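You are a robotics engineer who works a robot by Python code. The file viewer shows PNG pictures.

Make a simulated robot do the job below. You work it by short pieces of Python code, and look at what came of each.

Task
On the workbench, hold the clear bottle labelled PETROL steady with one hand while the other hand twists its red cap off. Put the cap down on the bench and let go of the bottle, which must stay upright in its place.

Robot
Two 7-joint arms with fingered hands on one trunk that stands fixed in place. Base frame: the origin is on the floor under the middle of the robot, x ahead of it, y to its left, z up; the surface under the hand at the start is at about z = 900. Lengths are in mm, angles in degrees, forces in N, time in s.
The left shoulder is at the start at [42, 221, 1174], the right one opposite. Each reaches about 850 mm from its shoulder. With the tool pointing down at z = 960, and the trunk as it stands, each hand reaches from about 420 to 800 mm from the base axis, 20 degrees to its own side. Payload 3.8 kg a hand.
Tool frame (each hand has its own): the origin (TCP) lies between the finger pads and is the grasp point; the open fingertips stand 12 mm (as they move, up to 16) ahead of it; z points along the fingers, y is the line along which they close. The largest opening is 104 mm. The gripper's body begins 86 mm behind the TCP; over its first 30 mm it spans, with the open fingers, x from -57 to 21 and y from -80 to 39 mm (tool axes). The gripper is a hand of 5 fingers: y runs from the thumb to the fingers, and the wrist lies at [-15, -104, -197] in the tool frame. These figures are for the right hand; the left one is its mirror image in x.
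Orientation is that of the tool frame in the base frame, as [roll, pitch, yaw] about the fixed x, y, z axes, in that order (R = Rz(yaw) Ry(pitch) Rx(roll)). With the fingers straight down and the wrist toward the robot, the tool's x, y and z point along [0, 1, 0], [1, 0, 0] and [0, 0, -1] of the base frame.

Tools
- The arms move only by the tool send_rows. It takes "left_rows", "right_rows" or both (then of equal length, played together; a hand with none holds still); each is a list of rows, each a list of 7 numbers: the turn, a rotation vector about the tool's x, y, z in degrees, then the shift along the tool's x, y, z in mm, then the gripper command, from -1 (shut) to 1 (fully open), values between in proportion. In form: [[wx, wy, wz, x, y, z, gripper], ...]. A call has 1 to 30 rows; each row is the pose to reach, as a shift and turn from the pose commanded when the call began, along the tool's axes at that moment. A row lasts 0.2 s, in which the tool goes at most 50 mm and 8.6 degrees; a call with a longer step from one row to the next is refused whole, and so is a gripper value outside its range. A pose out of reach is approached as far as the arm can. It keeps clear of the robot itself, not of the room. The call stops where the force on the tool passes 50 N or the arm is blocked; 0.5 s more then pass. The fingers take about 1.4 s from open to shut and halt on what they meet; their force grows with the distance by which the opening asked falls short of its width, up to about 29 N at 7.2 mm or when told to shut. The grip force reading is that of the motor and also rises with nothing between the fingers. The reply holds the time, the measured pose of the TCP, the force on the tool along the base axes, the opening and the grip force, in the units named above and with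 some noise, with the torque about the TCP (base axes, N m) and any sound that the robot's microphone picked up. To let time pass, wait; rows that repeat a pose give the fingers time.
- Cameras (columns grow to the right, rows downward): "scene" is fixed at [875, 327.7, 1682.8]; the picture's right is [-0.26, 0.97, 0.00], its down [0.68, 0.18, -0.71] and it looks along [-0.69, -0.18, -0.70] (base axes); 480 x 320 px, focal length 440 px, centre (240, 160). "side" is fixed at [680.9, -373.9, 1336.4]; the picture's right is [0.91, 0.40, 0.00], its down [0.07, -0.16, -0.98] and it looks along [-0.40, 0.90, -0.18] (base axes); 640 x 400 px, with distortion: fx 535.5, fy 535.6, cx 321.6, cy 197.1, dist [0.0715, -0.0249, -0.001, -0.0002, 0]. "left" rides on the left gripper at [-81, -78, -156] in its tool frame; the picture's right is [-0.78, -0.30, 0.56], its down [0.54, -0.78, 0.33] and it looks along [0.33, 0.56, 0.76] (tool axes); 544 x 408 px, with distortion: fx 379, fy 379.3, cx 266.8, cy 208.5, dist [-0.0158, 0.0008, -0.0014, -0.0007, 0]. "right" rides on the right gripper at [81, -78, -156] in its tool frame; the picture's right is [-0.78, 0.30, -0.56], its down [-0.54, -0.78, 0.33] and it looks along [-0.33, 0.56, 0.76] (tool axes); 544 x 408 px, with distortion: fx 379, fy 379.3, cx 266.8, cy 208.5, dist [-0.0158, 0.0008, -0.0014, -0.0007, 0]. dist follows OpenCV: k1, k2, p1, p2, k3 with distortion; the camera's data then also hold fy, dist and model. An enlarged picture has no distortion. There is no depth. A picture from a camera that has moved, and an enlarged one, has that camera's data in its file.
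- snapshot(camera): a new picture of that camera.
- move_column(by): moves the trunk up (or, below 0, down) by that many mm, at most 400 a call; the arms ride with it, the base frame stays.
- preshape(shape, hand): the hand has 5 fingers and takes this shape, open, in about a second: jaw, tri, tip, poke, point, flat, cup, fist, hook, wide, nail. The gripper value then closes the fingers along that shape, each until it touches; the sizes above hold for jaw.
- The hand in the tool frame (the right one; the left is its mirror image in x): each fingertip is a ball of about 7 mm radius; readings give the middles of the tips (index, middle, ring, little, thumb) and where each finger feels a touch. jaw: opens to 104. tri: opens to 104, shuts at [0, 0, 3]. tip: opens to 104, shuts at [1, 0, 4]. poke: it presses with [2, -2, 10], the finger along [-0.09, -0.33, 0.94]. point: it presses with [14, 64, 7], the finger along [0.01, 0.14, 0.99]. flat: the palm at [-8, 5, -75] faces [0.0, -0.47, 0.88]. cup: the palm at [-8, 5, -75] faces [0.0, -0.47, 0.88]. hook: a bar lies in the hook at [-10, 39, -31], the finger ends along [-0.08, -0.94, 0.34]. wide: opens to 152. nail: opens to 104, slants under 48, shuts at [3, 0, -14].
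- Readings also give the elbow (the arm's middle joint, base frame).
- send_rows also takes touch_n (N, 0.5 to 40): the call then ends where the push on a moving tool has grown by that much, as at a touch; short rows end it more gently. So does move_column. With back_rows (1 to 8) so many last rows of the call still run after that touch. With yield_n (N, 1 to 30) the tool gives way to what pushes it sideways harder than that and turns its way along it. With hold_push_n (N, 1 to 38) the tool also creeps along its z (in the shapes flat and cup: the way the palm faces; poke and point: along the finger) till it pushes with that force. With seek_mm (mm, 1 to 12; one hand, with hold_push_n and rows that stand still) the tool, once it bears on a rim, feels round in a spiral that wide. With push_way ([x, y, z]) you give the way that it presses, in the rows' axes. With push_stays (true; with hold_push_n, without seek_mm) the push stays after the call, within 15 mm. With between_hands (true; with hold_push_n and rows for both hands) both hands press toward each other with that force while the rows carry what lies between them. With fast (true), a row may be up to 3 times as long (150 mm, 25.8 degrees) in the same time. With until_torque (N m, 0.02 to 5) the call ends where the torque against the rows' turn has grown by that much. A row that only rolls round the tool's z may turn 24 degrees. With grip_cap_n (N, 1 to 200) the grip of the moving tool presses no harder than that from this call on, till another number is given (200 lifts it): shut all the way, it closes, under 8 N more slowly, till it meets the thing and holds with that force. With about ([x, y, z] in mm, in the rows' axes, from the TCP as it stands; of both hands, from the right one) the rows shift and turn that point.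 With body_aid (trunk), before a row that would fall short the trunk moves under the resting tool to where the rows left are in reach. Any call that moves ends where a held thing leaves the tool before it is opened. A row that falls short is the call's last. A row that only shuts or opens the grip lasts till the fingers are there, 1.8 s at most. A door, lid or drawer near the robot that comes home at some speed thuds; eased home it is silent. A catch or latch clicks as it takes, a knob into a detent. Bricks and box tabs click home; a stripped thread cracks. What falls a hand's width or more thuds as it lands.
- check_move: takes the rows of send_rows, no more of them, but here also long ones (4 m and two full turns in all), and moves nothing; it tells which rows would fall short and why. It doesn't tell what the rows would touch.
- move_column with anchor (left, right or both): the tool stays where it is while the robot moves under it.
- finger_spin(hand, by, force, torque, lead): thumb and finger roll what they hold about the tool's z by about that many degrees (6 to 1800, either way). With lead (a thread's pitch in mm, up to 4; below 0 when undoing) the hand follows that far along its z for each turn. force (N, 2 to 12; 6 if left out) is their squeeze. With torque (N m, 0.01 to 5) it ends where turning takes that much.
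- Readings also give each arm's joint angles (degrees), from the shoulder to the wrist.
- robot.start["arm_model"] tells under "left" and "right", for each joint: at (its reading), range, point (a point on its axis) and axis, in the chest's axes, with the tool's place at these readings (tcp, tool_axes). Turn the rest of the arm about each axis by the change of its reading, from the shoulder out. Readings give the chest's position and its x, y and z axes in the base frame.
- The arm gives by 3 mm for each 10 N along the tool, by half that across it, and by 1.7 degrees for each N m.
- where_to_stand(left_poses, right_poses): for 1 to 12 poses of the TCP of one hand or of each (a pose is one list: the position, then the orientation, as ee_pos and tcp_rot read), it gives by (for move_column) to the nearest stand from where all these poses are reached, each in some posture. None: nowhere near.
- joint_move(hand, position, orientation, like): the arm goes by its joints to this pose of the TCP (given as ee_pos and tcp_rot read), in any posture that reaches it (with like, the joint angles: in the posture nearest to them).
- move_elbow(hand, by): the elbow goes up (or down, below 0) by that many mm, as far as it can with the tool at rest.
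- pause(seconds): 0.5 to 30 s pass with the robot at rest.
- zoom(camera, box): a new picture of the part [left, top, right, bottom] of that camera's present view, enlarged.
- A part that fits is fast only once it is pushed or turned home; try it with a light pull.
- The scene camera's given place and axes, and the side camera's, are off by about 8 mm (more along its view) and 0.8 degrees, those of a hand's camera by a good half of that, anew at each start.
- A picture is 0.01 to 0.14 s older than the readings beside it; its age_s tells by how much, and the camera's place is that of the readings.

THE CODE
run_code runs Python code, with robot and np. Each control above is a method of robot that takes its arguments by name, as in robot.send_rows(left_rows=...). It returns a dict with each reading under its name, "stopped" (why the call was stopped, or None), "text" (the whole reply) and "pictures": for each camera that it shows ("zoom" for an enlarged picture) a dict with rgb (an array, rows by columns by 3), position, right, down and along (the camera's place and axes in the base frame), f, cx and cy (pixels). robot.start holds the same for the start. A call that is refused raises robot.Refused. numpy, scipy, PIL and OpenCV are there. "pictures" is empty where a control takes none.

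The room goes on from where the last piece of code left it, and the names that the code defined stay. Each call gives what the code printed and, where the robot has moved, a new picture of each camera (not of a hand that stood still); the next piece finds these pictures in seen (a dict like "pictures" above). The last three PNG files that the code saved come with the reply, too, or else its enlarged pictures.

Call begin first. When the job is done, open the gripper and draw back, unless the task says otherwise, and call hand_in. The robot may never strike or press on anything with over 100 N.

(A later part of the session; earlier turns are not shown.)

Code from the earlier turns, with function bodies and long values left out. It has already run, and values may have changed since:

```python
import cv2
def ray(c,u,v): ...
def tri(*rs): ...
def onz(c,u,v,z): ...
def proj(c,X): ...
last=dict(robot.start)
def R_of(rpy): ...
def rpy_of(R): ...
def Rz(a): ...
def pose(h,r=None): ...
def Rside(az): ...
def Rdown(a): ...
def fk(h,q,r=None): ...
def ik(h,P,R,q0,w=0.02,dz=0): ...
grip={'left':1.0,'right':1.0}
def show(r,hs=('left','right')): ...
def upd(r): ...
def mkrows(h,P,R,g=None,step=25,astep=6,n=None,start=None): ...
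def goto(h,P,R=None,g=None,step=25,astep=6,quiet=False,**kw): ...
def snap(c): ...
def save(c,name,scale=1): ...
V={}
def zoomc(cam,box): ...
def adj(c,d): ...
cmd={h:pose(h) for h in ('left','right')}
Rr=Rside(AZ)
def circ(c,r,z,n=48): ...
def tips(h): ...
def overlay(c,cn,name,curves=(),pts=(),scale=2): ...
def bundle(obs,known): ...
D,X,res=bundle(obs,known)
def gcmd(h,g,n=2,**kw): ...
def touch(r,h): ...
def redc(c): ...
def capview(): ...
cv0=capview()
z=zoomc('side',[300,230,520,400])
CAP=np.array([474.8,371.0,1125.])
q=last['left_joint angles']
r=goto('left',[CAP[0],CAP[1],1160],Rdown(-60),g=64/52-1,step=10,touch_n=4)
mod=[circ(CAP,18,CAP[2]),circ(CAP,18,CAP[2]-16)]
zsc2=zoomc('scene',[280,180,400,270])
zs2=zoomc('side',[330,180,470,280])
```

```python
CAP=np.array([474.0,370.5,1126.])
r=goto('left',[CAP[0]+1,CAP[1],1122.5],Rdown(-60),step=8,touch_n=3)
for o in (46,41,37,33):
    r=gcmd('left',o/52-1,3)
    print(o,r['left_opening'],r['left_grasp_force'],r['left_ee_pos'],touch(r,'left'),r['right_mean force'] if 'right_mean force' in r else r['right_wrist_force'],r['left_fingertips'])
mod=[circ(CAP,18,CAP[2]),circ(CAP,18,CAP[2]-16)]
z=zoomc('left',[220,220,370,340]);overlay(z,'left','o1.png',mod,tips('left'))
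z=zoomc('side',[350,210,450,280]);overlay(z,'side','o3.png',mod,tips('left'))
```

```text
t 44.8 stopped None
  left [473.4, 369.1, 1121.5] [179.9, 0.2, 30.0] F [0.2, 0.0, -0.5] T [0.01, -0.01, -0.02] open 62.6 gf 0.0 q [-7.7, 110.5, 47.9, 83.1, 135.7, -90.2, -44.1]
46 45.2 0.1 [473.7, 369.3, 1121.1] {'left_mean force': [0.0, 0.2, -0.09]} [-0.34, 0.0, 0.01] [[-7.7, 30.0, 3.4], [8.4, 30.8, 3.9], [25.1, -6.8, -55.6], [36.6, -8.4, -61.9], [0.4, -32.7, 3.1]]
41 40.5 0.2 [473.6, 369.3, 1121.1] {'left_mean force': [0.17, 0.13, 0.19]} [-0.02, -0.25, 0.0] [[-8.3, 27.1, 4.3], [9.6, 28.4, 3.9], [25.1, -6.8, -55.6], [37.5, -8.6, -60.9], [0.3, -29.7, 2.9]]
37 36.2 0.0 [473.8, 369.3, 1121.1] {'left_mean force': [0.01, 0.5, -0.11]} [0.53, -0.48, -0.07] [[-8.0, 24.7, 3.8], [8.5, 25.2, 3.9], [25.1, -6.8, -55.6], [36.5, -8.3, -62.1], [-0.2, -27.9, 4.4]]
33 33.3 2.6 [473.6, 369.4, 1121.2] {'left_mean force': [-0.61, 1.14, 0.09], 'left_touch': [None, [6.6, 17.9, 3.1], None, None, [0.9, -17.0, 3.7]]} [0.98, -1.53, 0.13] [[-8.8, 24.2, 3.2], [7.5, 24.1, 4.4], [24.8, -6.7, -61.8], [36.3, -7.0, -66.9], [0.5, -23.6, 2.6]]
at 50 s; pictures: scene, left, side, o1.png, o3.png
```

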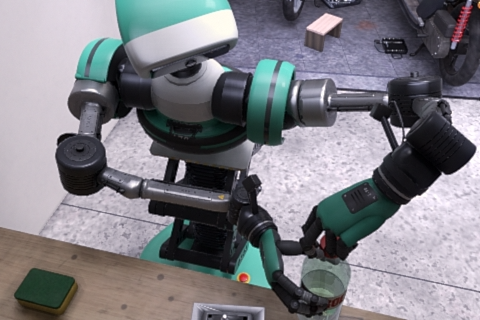

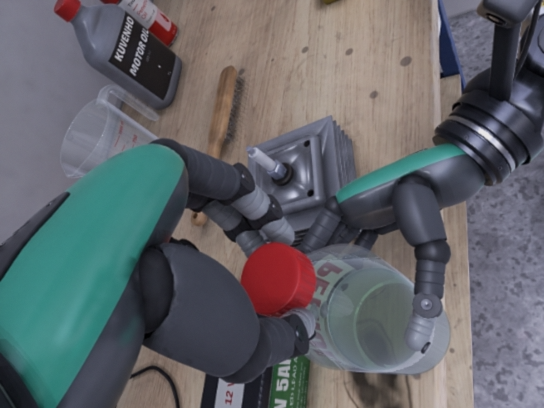

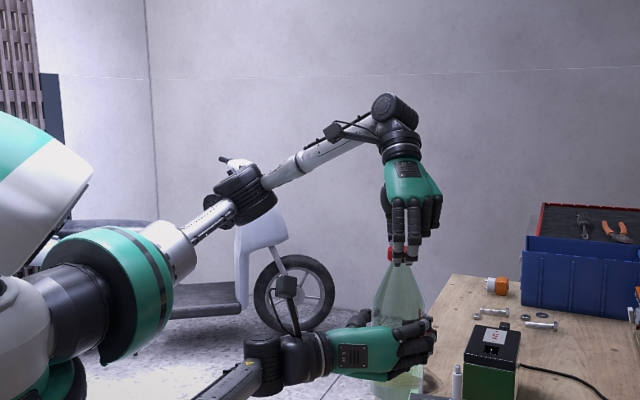

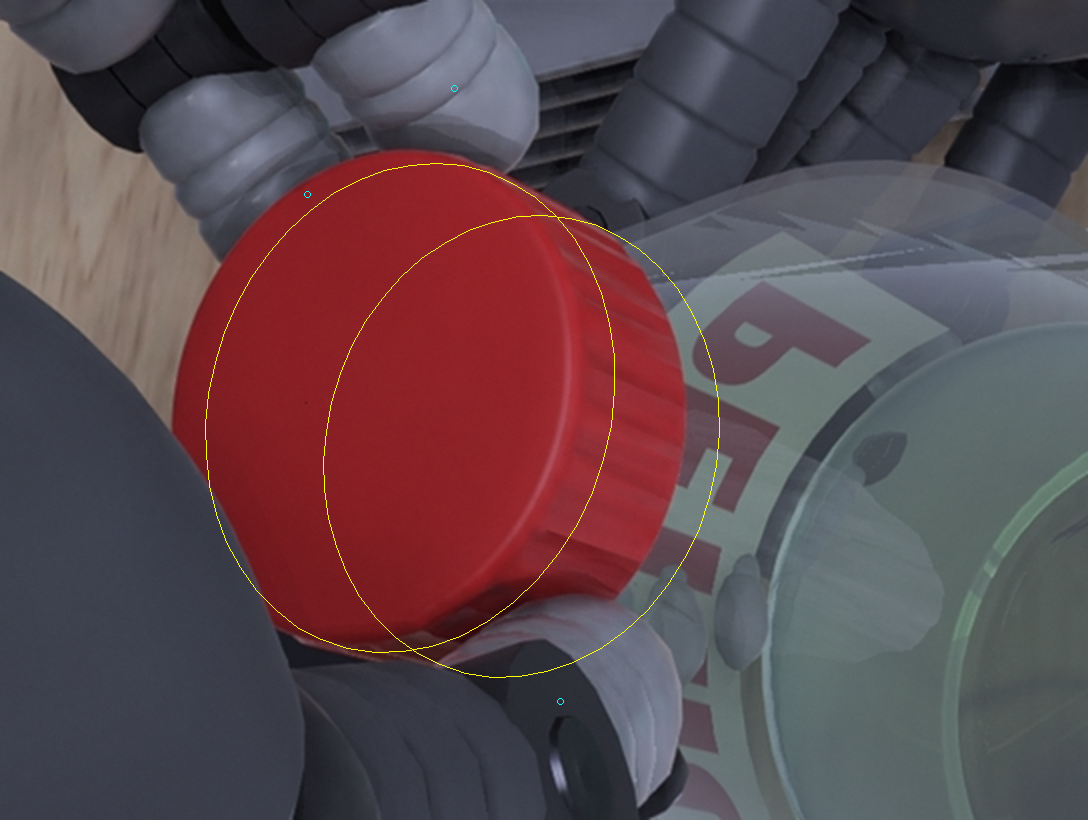

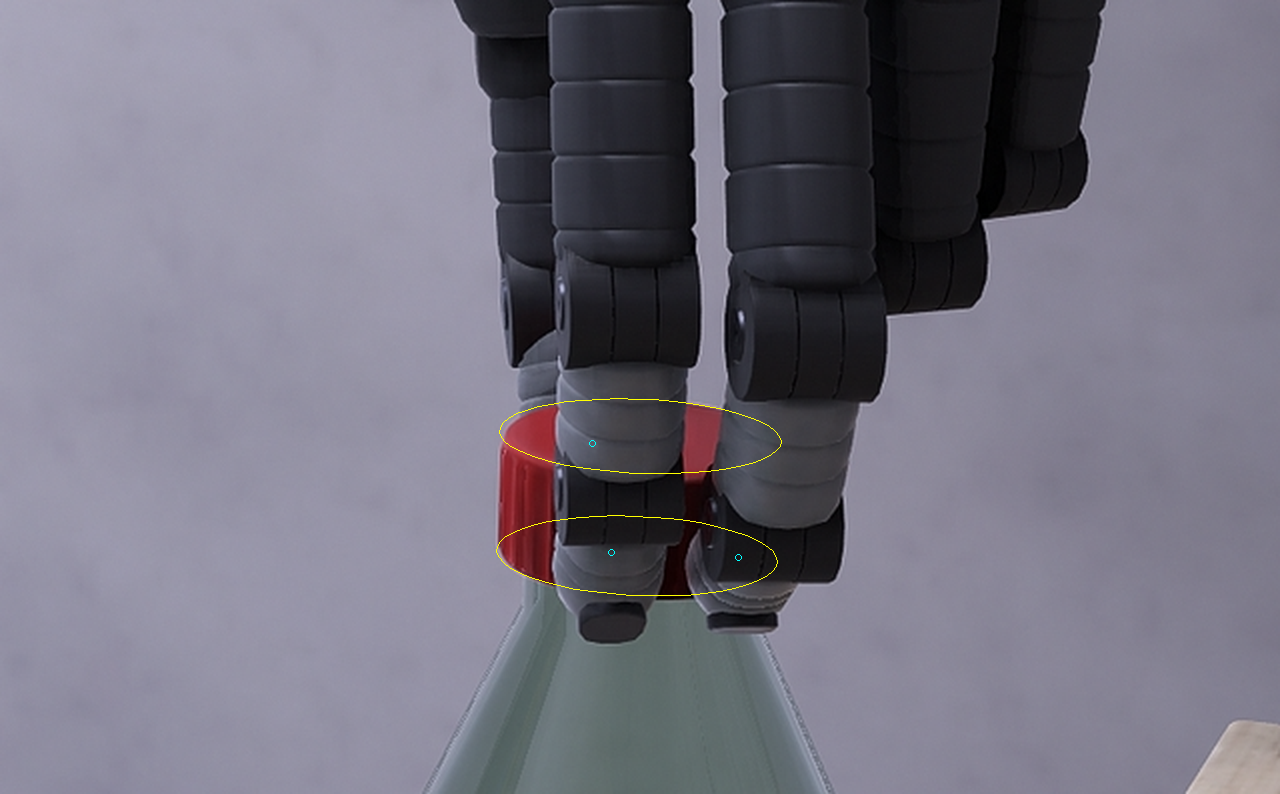

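```python
r=gcmd('left',42/52-1,3)
R=Rdown(-60)
r=goto('left',cmd['left'][0]+R[:,0]*1.5+R[:,1]*(-0.5)+[0,0,0.5],R)
r=gcmd('left',33/52-1,3);print(touch(r,'left'))
z=zoomc('right',[0,50,200,230]);save(z,'o2.png',2)
r=gcmd('left',-1,4);show(r);print(touch(r,'left'),touch(r,'right'),r['left_fingertips'])
z=zoomc('right',[0,50,200,230]);save(z,'o3.png',2)
z=zoomc('left',[220,220,370,340]);save(z,'o1.png')
```

```text
t 52.1 stopped None
  left [476.1, 370.4, 1122.4] [179.9, 0.2, 30.0] F [-0.6, -0.6, 1.1] T [0.0, -0.04, 0.0] open 41.3 gf 0.2 q [-7.9, 110.7, 47.9, 82.5, 135.9, -90.3, -44.5]
{'left_mean force': [-0.47, 0.99, 0.12], 'left_touch': [[-6.9, 17.6, 2.3], [7.0, 17.5, 3.5], None, None, [-0.3, -17.1, 3.3]]}
t 54.6 stopped None
  left [475.9, 370.7, 1122.4] [179.9, 0.2, 30.1] F [-1.2, 1.5, 0.0] T [0.03, -0.02, 0.03] open 26.4 gf 28.9 q [-7.9, 110.7, 47.8, 82.6, 135.8, -90.3, -44.5]
  right [474.7, 377.4, 1018.5] [114.8, -89.9, 147.2] F [1.3, -3.2, 1.0] T [0.0, 0.04, -0.06] open 67.0 gf 29.2 q [102.8, -12.6, -98.4, 84.9, -6.8, -53.2, -169.7]
{'left_mean force': [-1.23, 1.47, 0.0], 'left_touch': [[-8.3, 18.2, 3.3], [6.5, 17.8, 3.2], None, None, [0.2, -16.2, 2.9]]} {'right_mean force': [1.25, -2.12, 0.99], 'right_touch': [[5.5, 38.4, 0.9], [-11.0, 38.6, 3.3], [-26.8, 38.7, -1.2], [-43.1, 34.7, -21.6], [1.4, -38.7, -4.2]]} [[-9.5, 22.3, 3.1], [10.1, 21.2, 3.5], [24.6, -4.6, -64.8], [36.8, -4.4, -69.9], [-0.2, -21.5, 3.5]]
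at 55 s; pictures: scene, left, side, o2.png, o3.png, o1.png
```

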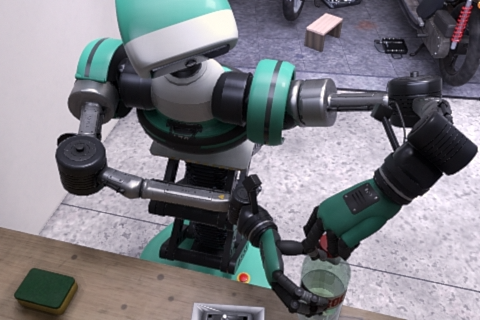

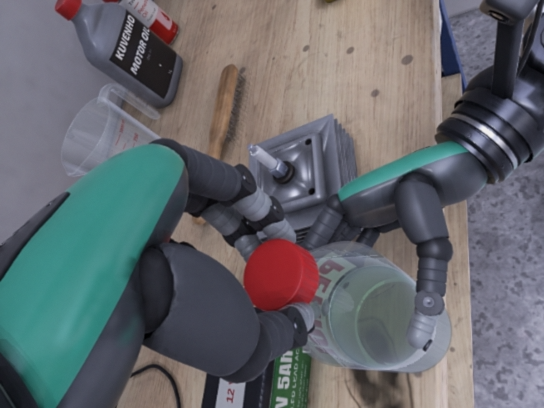

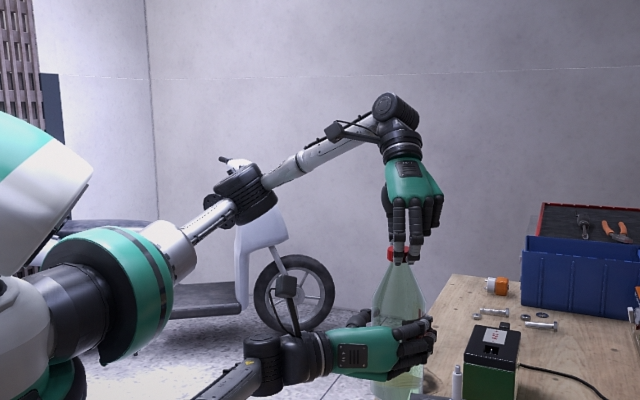

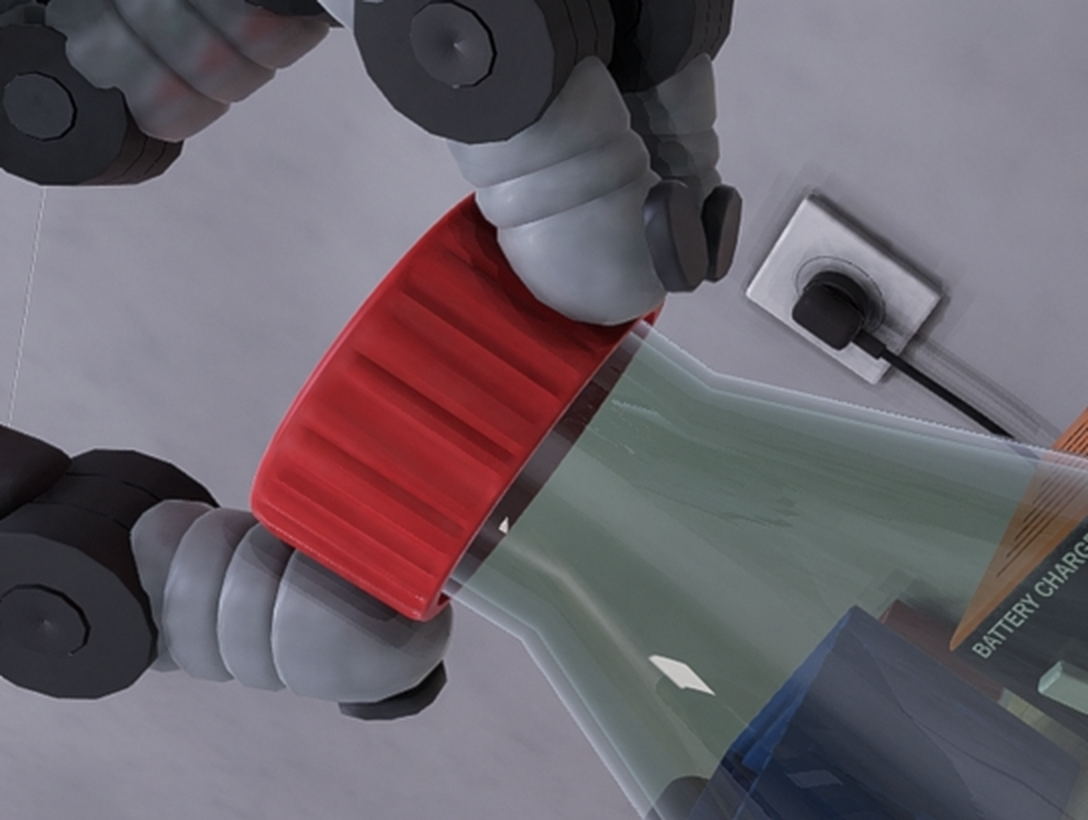

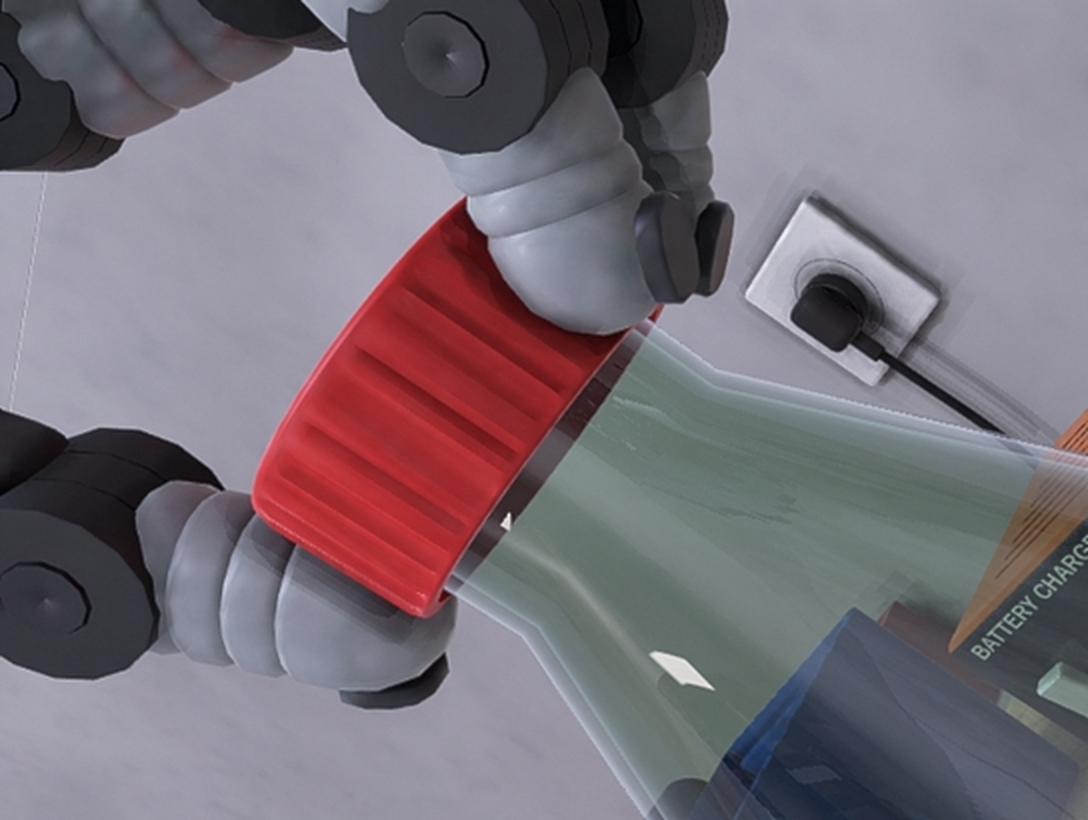

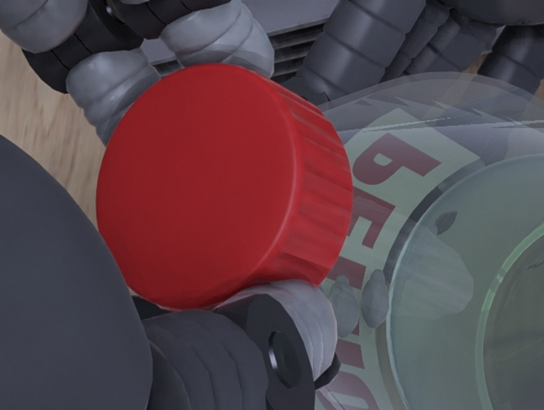

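```python
A=-60
def turn(da,dz=0,astep=3,**kw):
    global A
    P=cmd['left'][0]+[0,0,dz]
    rows=mkrows('left',P,Rdown(A+da),astep=astep);rows+= [rows[-1]]*2
    r=upd(robot.send_rows(left_rows=rows,**kw))
    if r['stopped']:
        cmd['left']=pose('left');A=r['left_tcp_rot'][2]-90
    else:
        A+=da;cmd['left']=(P,Rdown(A))
    print('A',A,r['stopped'],r['left_ee_pos'],r['left_tcp_rot'],'F',r.get('left_mean force',r['left_wrist_force']),'T',r['left_ft_torque'],'o',r['left_opening'],'| R',r['right_ee_pos'],r.get('right_mean force',r['right_wrist_force']),r['right_ft_torque'],[ (k,v) for k,v in r.items() if 'sound' in k or 'hear' in k])
    return r
ref_r=snap('right');save(ref_r,'o1.png')
for i in range(4):
    r=turn(6,0.05,astep=2)
print(touch(r,'left'))
z=zoomc('right',[0,50,200,230]);save(z,'o3.png',2)
```

```text
A -54 None [476.2, 370.2, 1122.5] [-179.8, 0.2, 35.9] F [-2.44, 1.66, 0.53] T [0.02, -0.01, -0.09] o 25.4 | R [475.1, 377.4, 1018.5] [2.42, -2.0, 1.22] [-0.01, 0.1, 0.09] []
A -48 None [475.8, 370.4, 1122.5] [179.9, 0.2, 41.7] F [-2.33, 0.57, -0.22] T [0.01, 0.01, -0.17] o 24.7 | R [475.0, 377.8, 1018.5] [2.45, -0.76, 1.4] [0.03, 0.07, 0.17] []
A -42 None [474.9, 370.9, 1122.3] [180.0, 0.1, 47.4] F [-2.99, 0.96, 0.09] T [0.0, -0.01, -0.38] o 25.2 | R [474.7, 377.7, 1018.5] [2.95, -1.32, 0.66] [0.0, 0.04, 0.41] []
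A -36 None [475.8, 370.1, 1121.5] [179.8, 0.0, 54.0] F [0.64, 1.32, 0.09] T [-0.02, -0.02, 0.03] o 25.5 | R [472.6, 379.5, 1018.8] [-0.53, -1.79, 1.07] [-0.1, -0.17, -0.04] []
{'left_mean force': [0.64, 1.32, 0.09], 'left_touch': [[-8.1, 20.7, 3.9], [7.2, 13.2, 2.0], None, None, [-15.7, -13.9, 1.3]]}
at 60 s; pictures: scene, left, side, o1.png, o3.png
```

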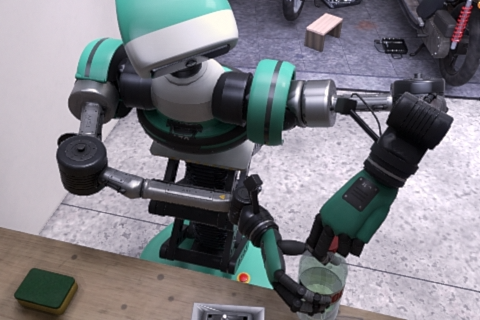

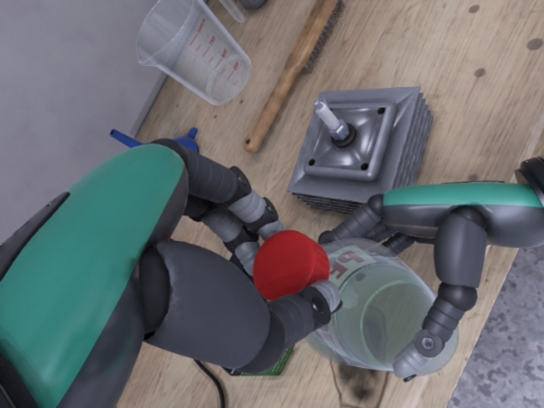

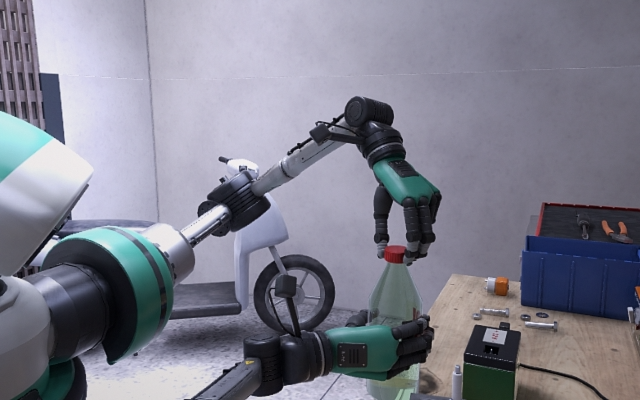

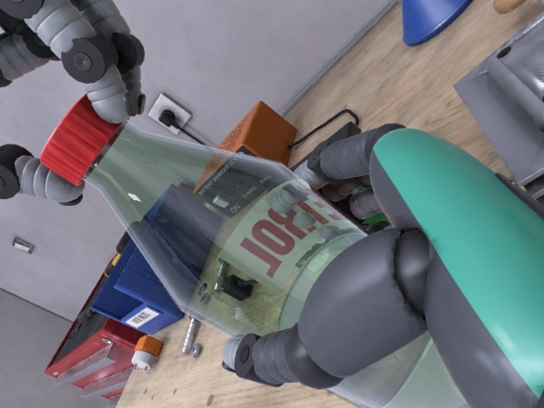

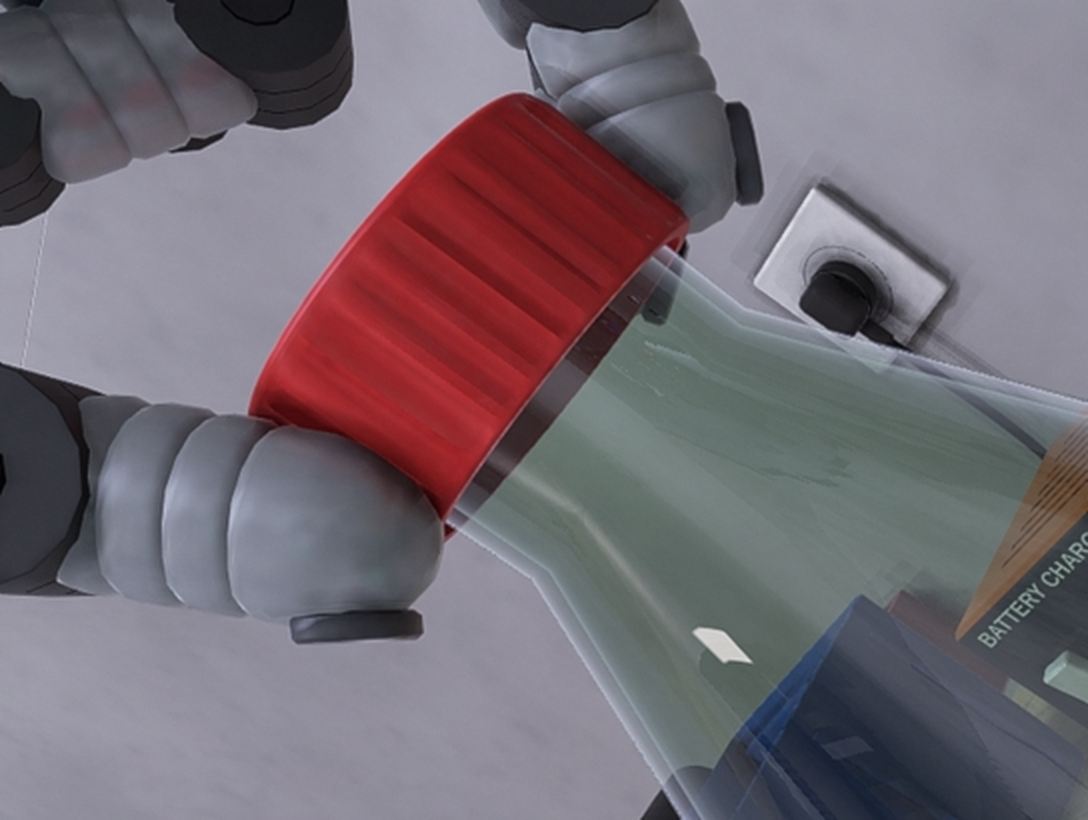

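```python
print(r['text'])
mod=[circ([474.3,373.2],18,1125),circ([474.3,373.2],40,1040),circ([474.3,373.2],40,900),circ([474.3,373.2],40,960)]
z=zoomc('side',[300,200,520,400]);overlay(z,'side','o1.png',mod,tips('left'))
c=snap('right');overlay(c,'right','o2.png',mod,tips('left'))
z=zoomc('left',[200,170,470,390]);overlay(z,'left','o3.png',mod,tips('left'))
```

```text
time: 60.0
left_ee_pos: [475.8, 370.1, 1121.5]
left_tcp_rot: [179.8, 0.0, 54.0]
left_wrist_force: [0.7, -1.5, 0.6]
left_mean force: [0.64, 1.32, 0.09]
left_ft_torque: [-0.02, -0.02, 0.03]
left_opening: 25.5
left_grasp_force: 29.1
left_shape: tri
left_fingertips: [[-5.9, 23.4, 4.0], [9.9, 15.9, 1.9], [24.6, -4.6, -64.8], [36.8, -4.4, -69.9], [-16.8, -18.2, 2.0]]
left_touch: [[-8.1, 20.7, 3.9], [7.2, 13.2, 2.0], -, -, [-15.7, -13.9, 1.3]]
left_joint angles: [1.2, 105.5, 44.5, 93.7, 121.2, -83.5, -17.1]
left_elbow: [121.0, 496.5, 1154.8]
right_ee_pos: [472.6, 379.5, 1018.8]
right_tcp_rot: [139.5, -89.7, 122.8]
right_wrist_force: [-1.0, 2.5, -0.4]
right_mean force: [-0.53, -1.79, 1.07]
right_ft_torque: [-0.1, -0.17, -0.04]
right_opening: 65.0
right_grasp_force: 29.3
right_shape: jaw
right_fingertips: [[4.7, 38.9, 3.9], [-8.8, 38.3, 4.0], [-27.5, 39.3, -0.3], [-41.8, 44.4, -12.9], [-1.6, -40.8, 3.4]]
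right_touch: [[6.7, 36.8, -0.9], [-9.6, 35.3, 3.0], [-27.1, 34.9, -0.8], [-42.1, 35.6, -26.2], [-2.0, -37.9, -3.4]]
right_joint angles: [102.8, -12.9, -98.6, 84.7, -6.9, -52.9, -169.8]
right_elbow: [358.9, -126.3, 1049.2]
left joints allow a turn about the tool's z of: [70.0, -140.0]
trunk travel left (down, up): [-150.0, 306.0]
chest position: [40.1, 0.3, 1072.2]
chest axes: [[0.97, 0.0, -0.2429], [-0.0002, 1.0, -0.0005], [0.2429, 0.0005, 0.97]]
at 60 s; pictures: o1.png, o2.png, o3.png
```

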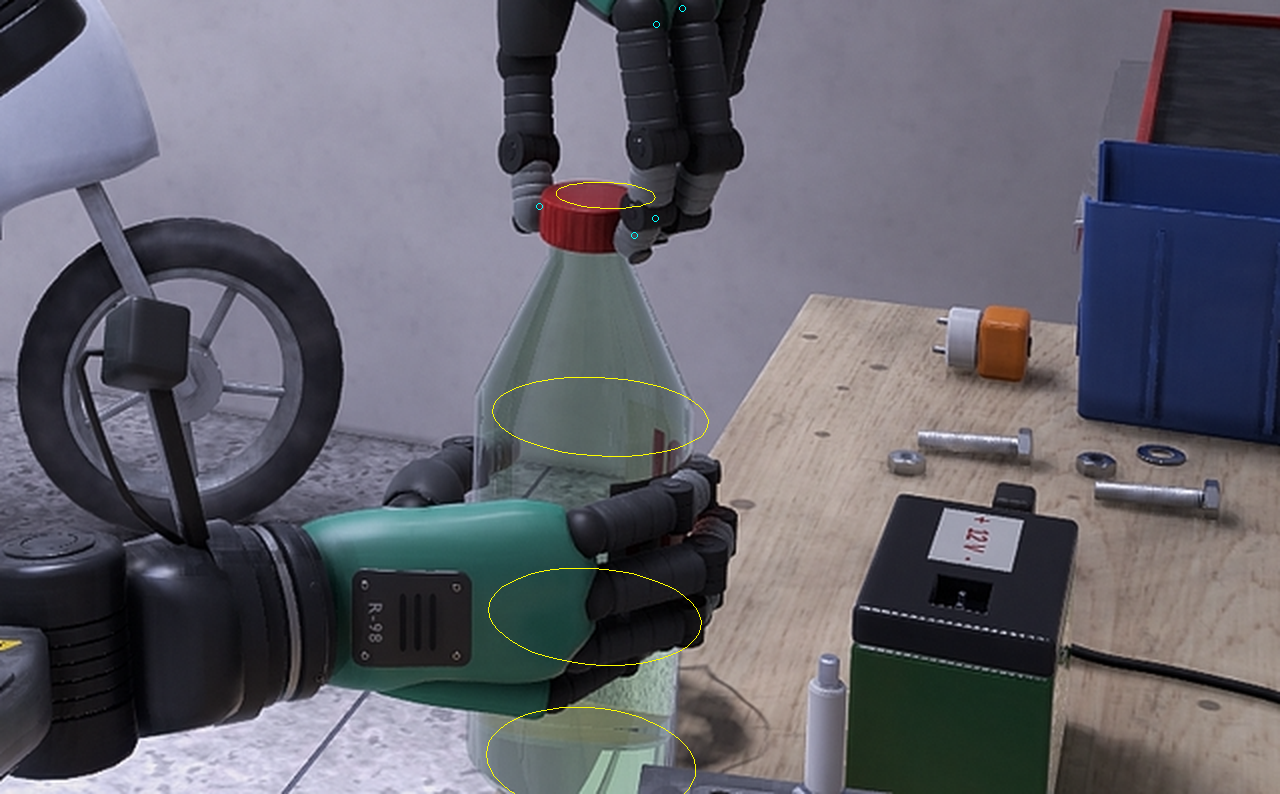

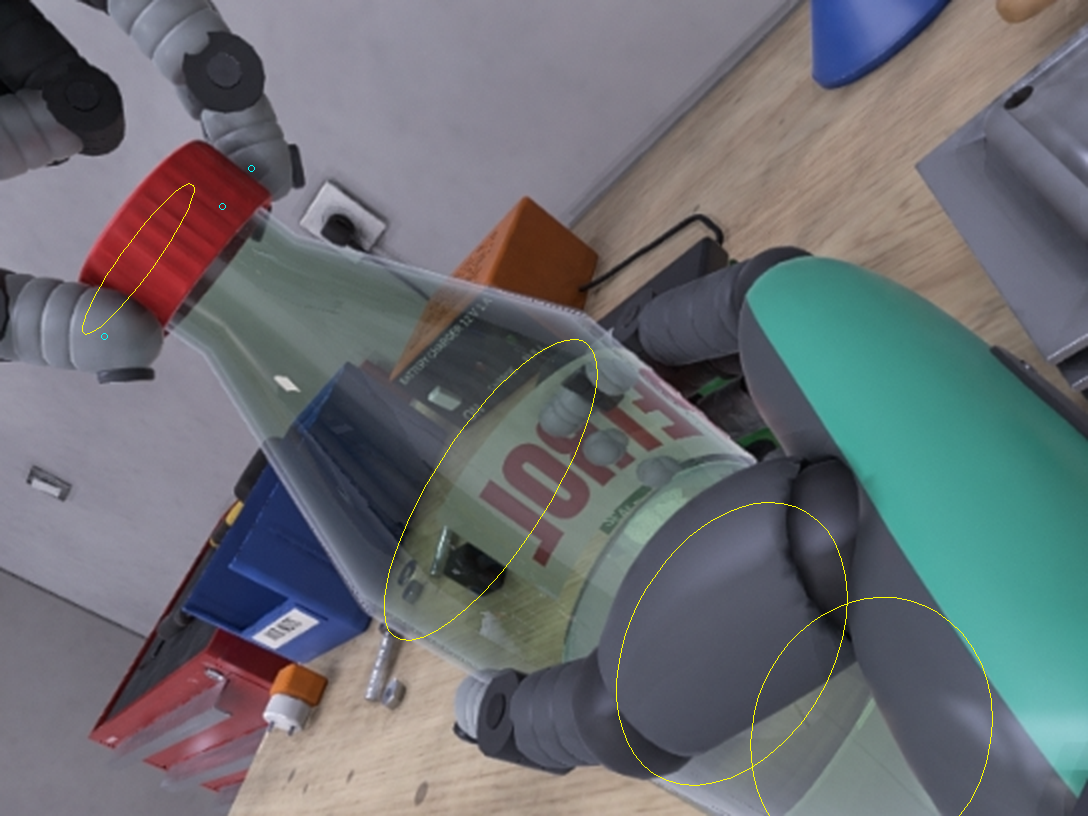

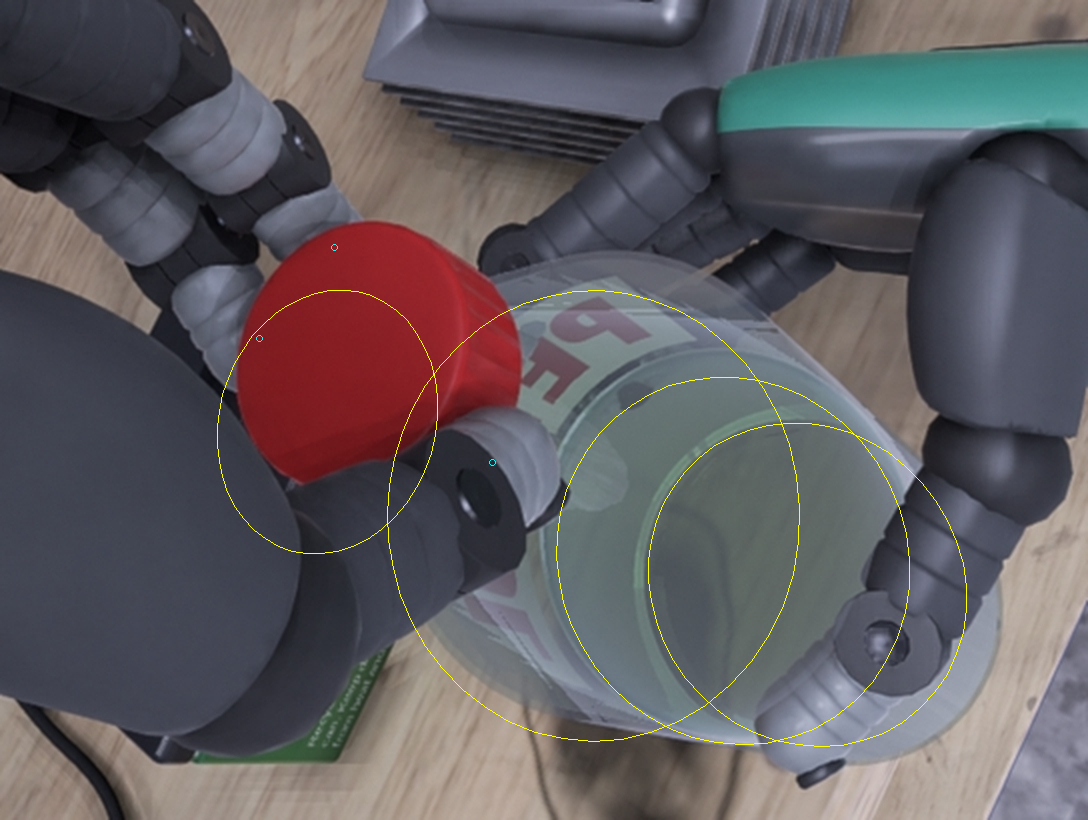

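```python
r=gcmd('left',66/52-1,5);show(r);print(touch(r,'left'),touch(r,'right'),r['left_fingertips'])
r=goto('left',cmd['left'][0]+[0,0,45],step=8,touch_n=4)
print(capview()-cv0)
z=zoomc('side',[300,230,520,400]);overlay(z,'side','o1.png',mod)
c=snap('right');overlay(c,'right','o2.png',mod)
z=zoomc('left',[240,200,500,400]);overlay(z,'left','o3.png',mod)
```

```text
t 62.7 stopped None
  left [475.7, 370.4, 1121.8] [179.9, 0.0, 54.0] F [-0.6, 0.1, -0.4] T [0.0, 0.01, 0.03] open 65.6 gf 0.0 q [1.3, 105.5, 44.5, 93.6, 121.2, -83.7, -17.2]
  right [474.9, 378.3, 1019.7] [100.5, -89.6, 161.6] F [0.7, 0.3, -0.8] T [0.01, -0.16, 0.08] open 62.5 gf 28.8 q [102.7, -12.7, -98.6, 84.8, -7.2, -53.0, -169.5]
{'left_mean force': [0.34, -0.37, -0.22]} {'right_mean force': [-0.03, 0.75, 0.02], 'right_touch': [[7.0, 40.8, -14.2], [-10.2, 34.6, 1.4], [-27.1, 34.8, -1.2], [-41.7, 36.8, -13.5], [-0.3, -37.4, -4.1]]} [[-9.1, 39.7, 3.7], [8.6, 39.6, 4.4], [24.9, -6.5, -54.8], [35.7, -8.5, -62.3], [0.5, -40.9, 2.9]]
t 65.1 stopped None
  left [475.6, 370.5, 1166.6] [-179.9, 0.0, 53.9] F [-0.3, 0.0, -0.4] T [0.01, 0.01, -0.02] open 65.6 gf 0.1 q [1.0, 112.1, 46.4, 86.1, 125.9, -86.7, -18.5]
[-1.3  1.7 -6.8 -0.8]
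at 65 s; pictures: scene, left, side, o1.png, o2.png, o3.png
```

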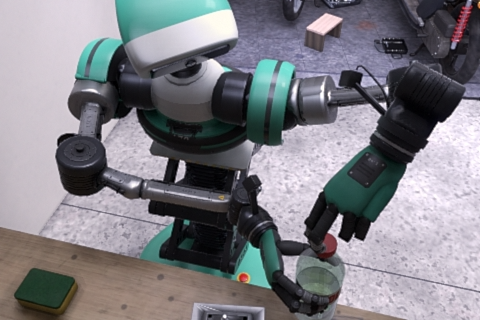

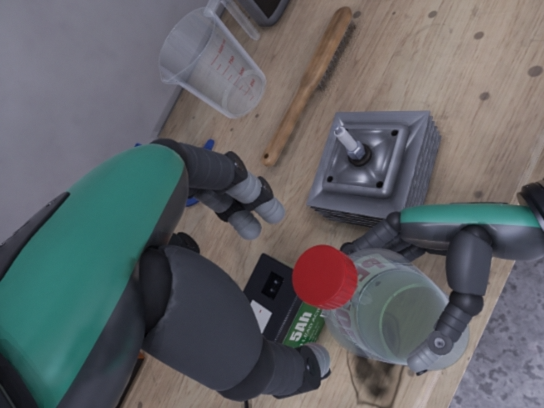

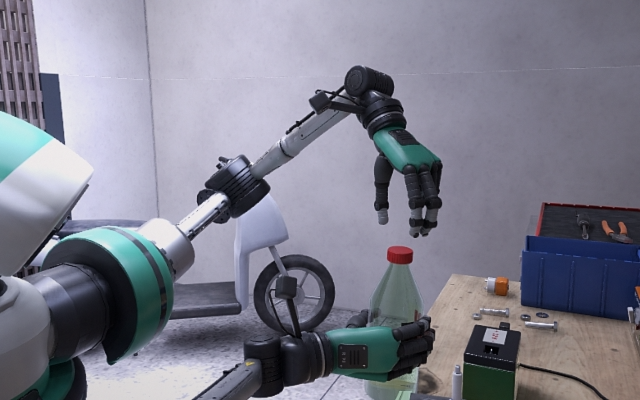

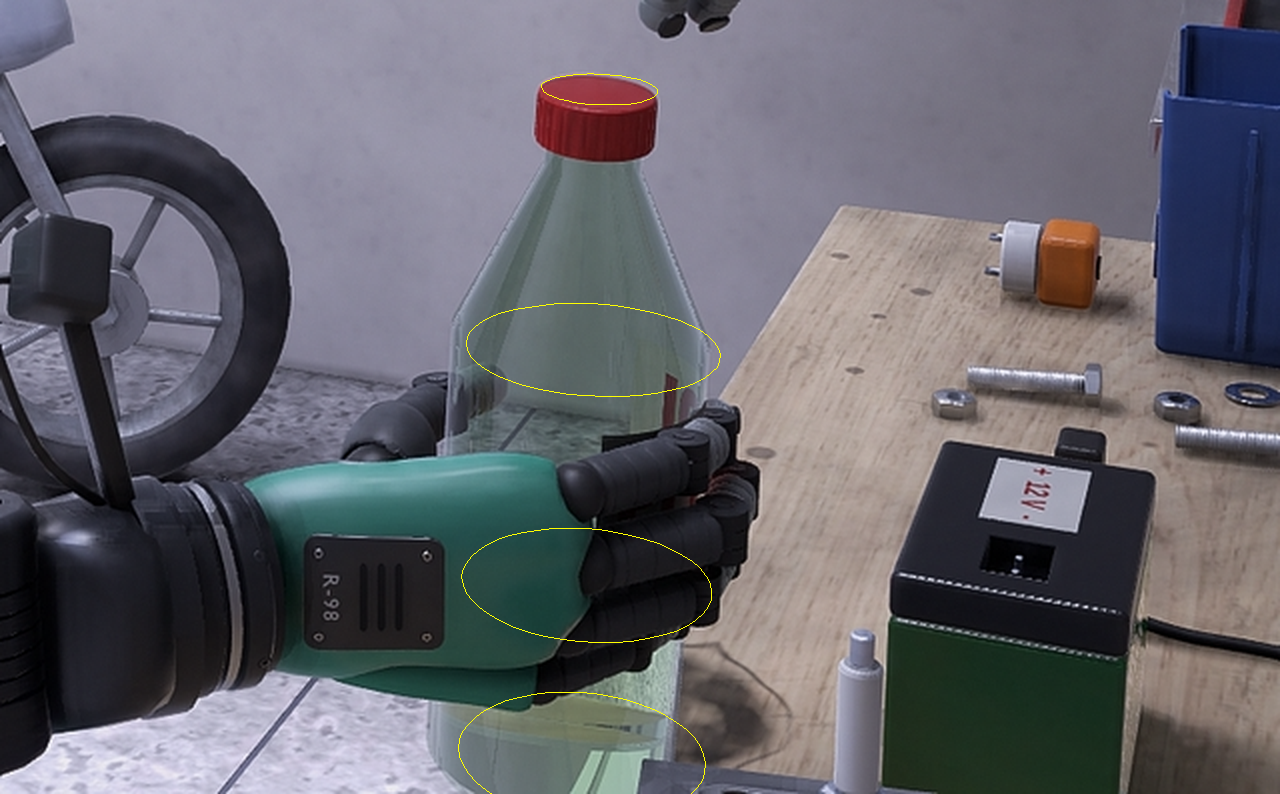

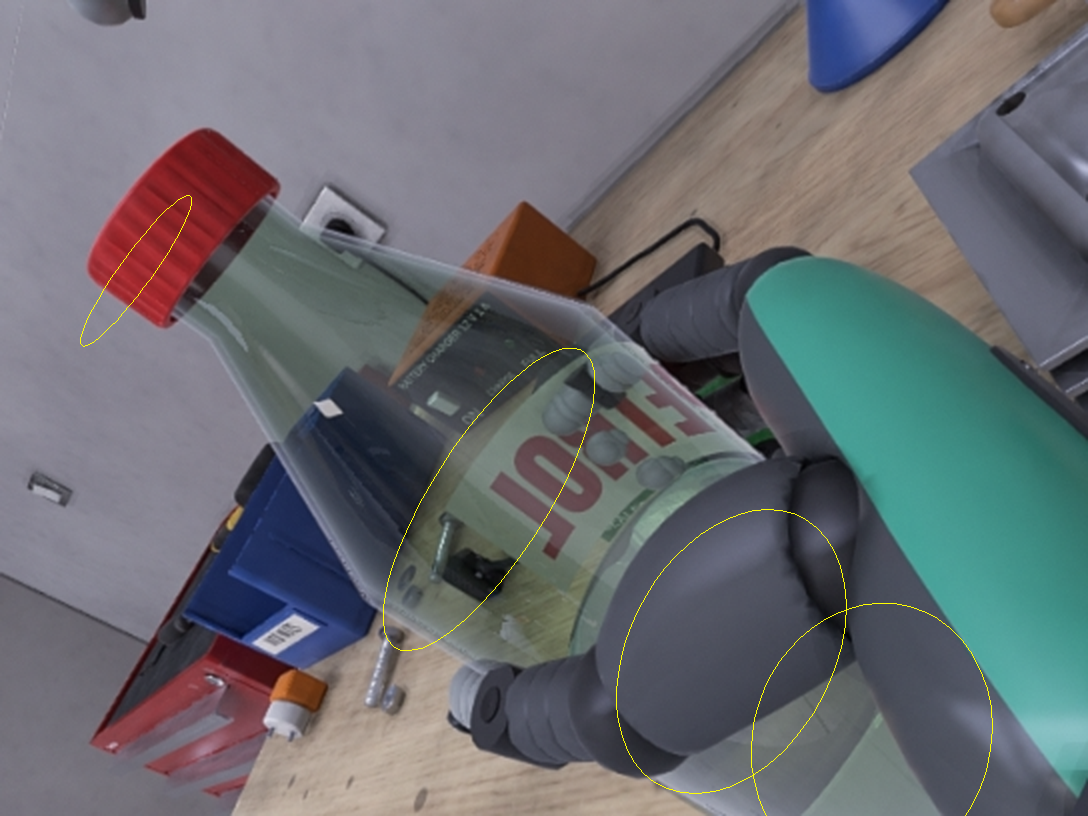

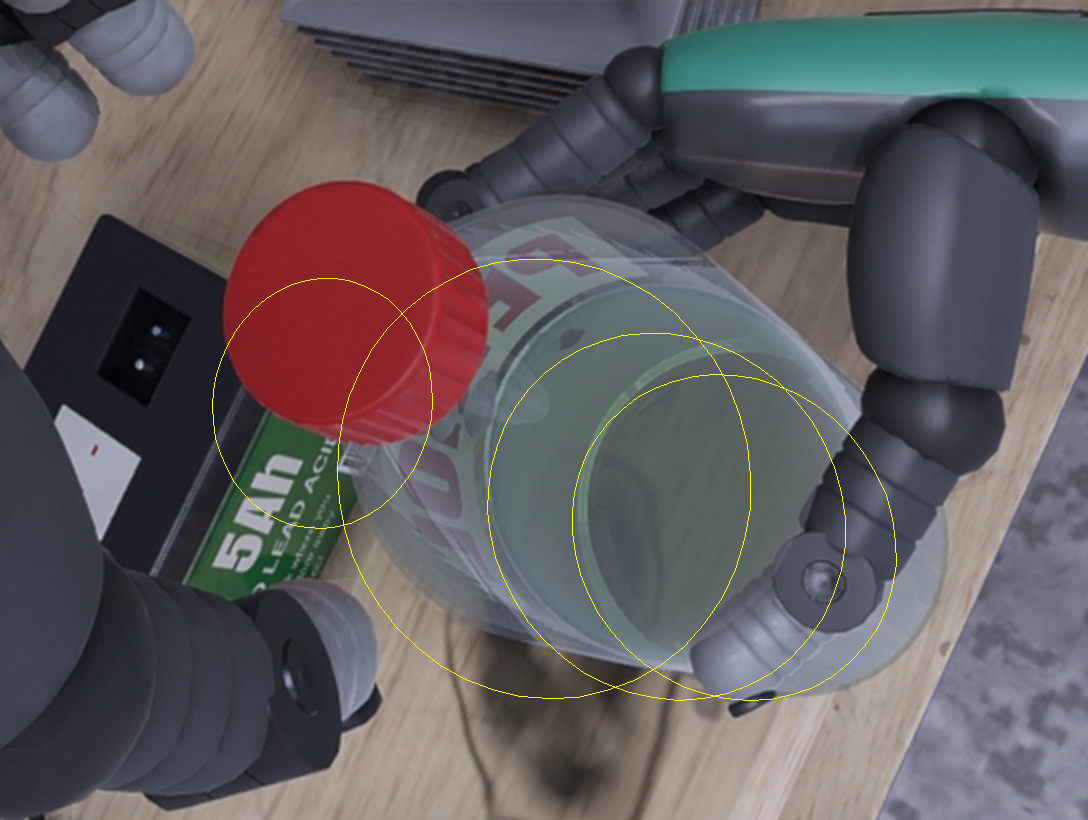

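```python
r=goto('left',cmd['left'][0]+[0,0,25],step=8)
def capfix():
    # centre of the cap from red blobs in three cameras
    out=[]
    for cn in ('side','scene','left','right'):
        c=snap(cn);ca=adj(c,D[cn]);u,v=proj(ca,CAP-[0,0,8])[0];s={'side':30,'scene':26,'left':60,'right':75}[cn]
        H,W=c['rgb'].shape[:2]
        z=adj(zoomc(cn,[max(0,int(u-s*1.3)),max(0,int(v-s)),min(W,int(u+s*1.3)),min(H,int(v+s))]),D[cn])
        ce,st=redc(z);out.append(ray(z,*ce))
    return out
rs=capfix();print('before',tri(*rs),tri(rs[0],rs[2],rs[3]))
for o in (66,72,78,84,90):
    r=gcmd('right',o/52-1,3)
    print(o,r['right_opening'],r['right_grasp_force'],r['right_ft_torque'],touch(r,'right'))
r=upd(robot.pause(seconds=1))
rs=capfix();print('after',tri(*rs),tri(rs[0],rs[2],rs[3]))
c0=tri(*rs)[0]
mod2=[circ(c0,18,1125),circ(c0,40,1040),circ(c0,40,900),circ(c0,40,960)]
z=zoomc('side',[300,230,520,400]);overlay(z,'side','o1.png',mod2)
c=snap('right');overlay(c,'right','o2.png',mod2)
z=zoomc('left',[240,200,500,400]);overlay(z,'left','o3.png',mod2)
```

```text
t 66.3 stopped None
  left [476.1, 370.7, 1193.6] [180.0, 0.0, 53.9] F [0.2, 0.2, -0.7] T [0.03, -0.02, 0.02] open 65.6 gf 0.0 q [0.6, 115.7, 47.5, 81.1, 128.2, -88.7, -19.7]
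before (array([ 477.73,  360.34, 1121.27]), [2.0, 2.4, 0.7, 2.2]) (array([ 477.36,  358.75, 1121.51]), [1.6, 0.9, 1.5])
66 69.1 2.0 [0.0, 0.0, 0.0] {'right_mean force': [-0.34, 0.13, -0.97], 'right_touch': [[6.3, 40.2, -13.8], None, None, [-43.3, 32.3, -29.6], [0.6, -38.0, -4.3]]}
72 70.4 0.1 [0.04, -0.03, -0.01] {'right_mean force': [0.13, -0.09, -1.25], 'right_touch': [[7.7, 38.3, -13.1], None, None, [-43.3, 32.7, -29.6], [0.3, -41.3, -8.9]]}
78 74.9 0.1 [0.03, -0.04, -0.03] {'right_mean force': [-0.74, 0.25, -0.55], 'right_touch': [None, None, None, None, [-0.2, -43.3, -14.5]]}
84 81.7 0.1 [0.0, -0.04, -0.02] {'right_mean force': [-0.78, -0.13, -0.23], 'right_touch': [None, None, None, None, [1.4, -43.2, -18.3]]}
90 88.3 0.1 [-0.01, -0.02, 0.06] {'right_mean force': [-0.86, -0.15, -0.05], 'right_touch': [None, None, None, None, [1.4, -42.3, -21.9]]}
after (array([ 469.87,  367.64, 1120.18]), [2.1, 4.3, 1.0, 3.1]) (array([ 470.4 ,  365.42, 1119.6 ]), [1.1, 1.3, 1.4])
at 74 s; pictures: scene, right, left, side, o1.png, o2.png, o3.png
```

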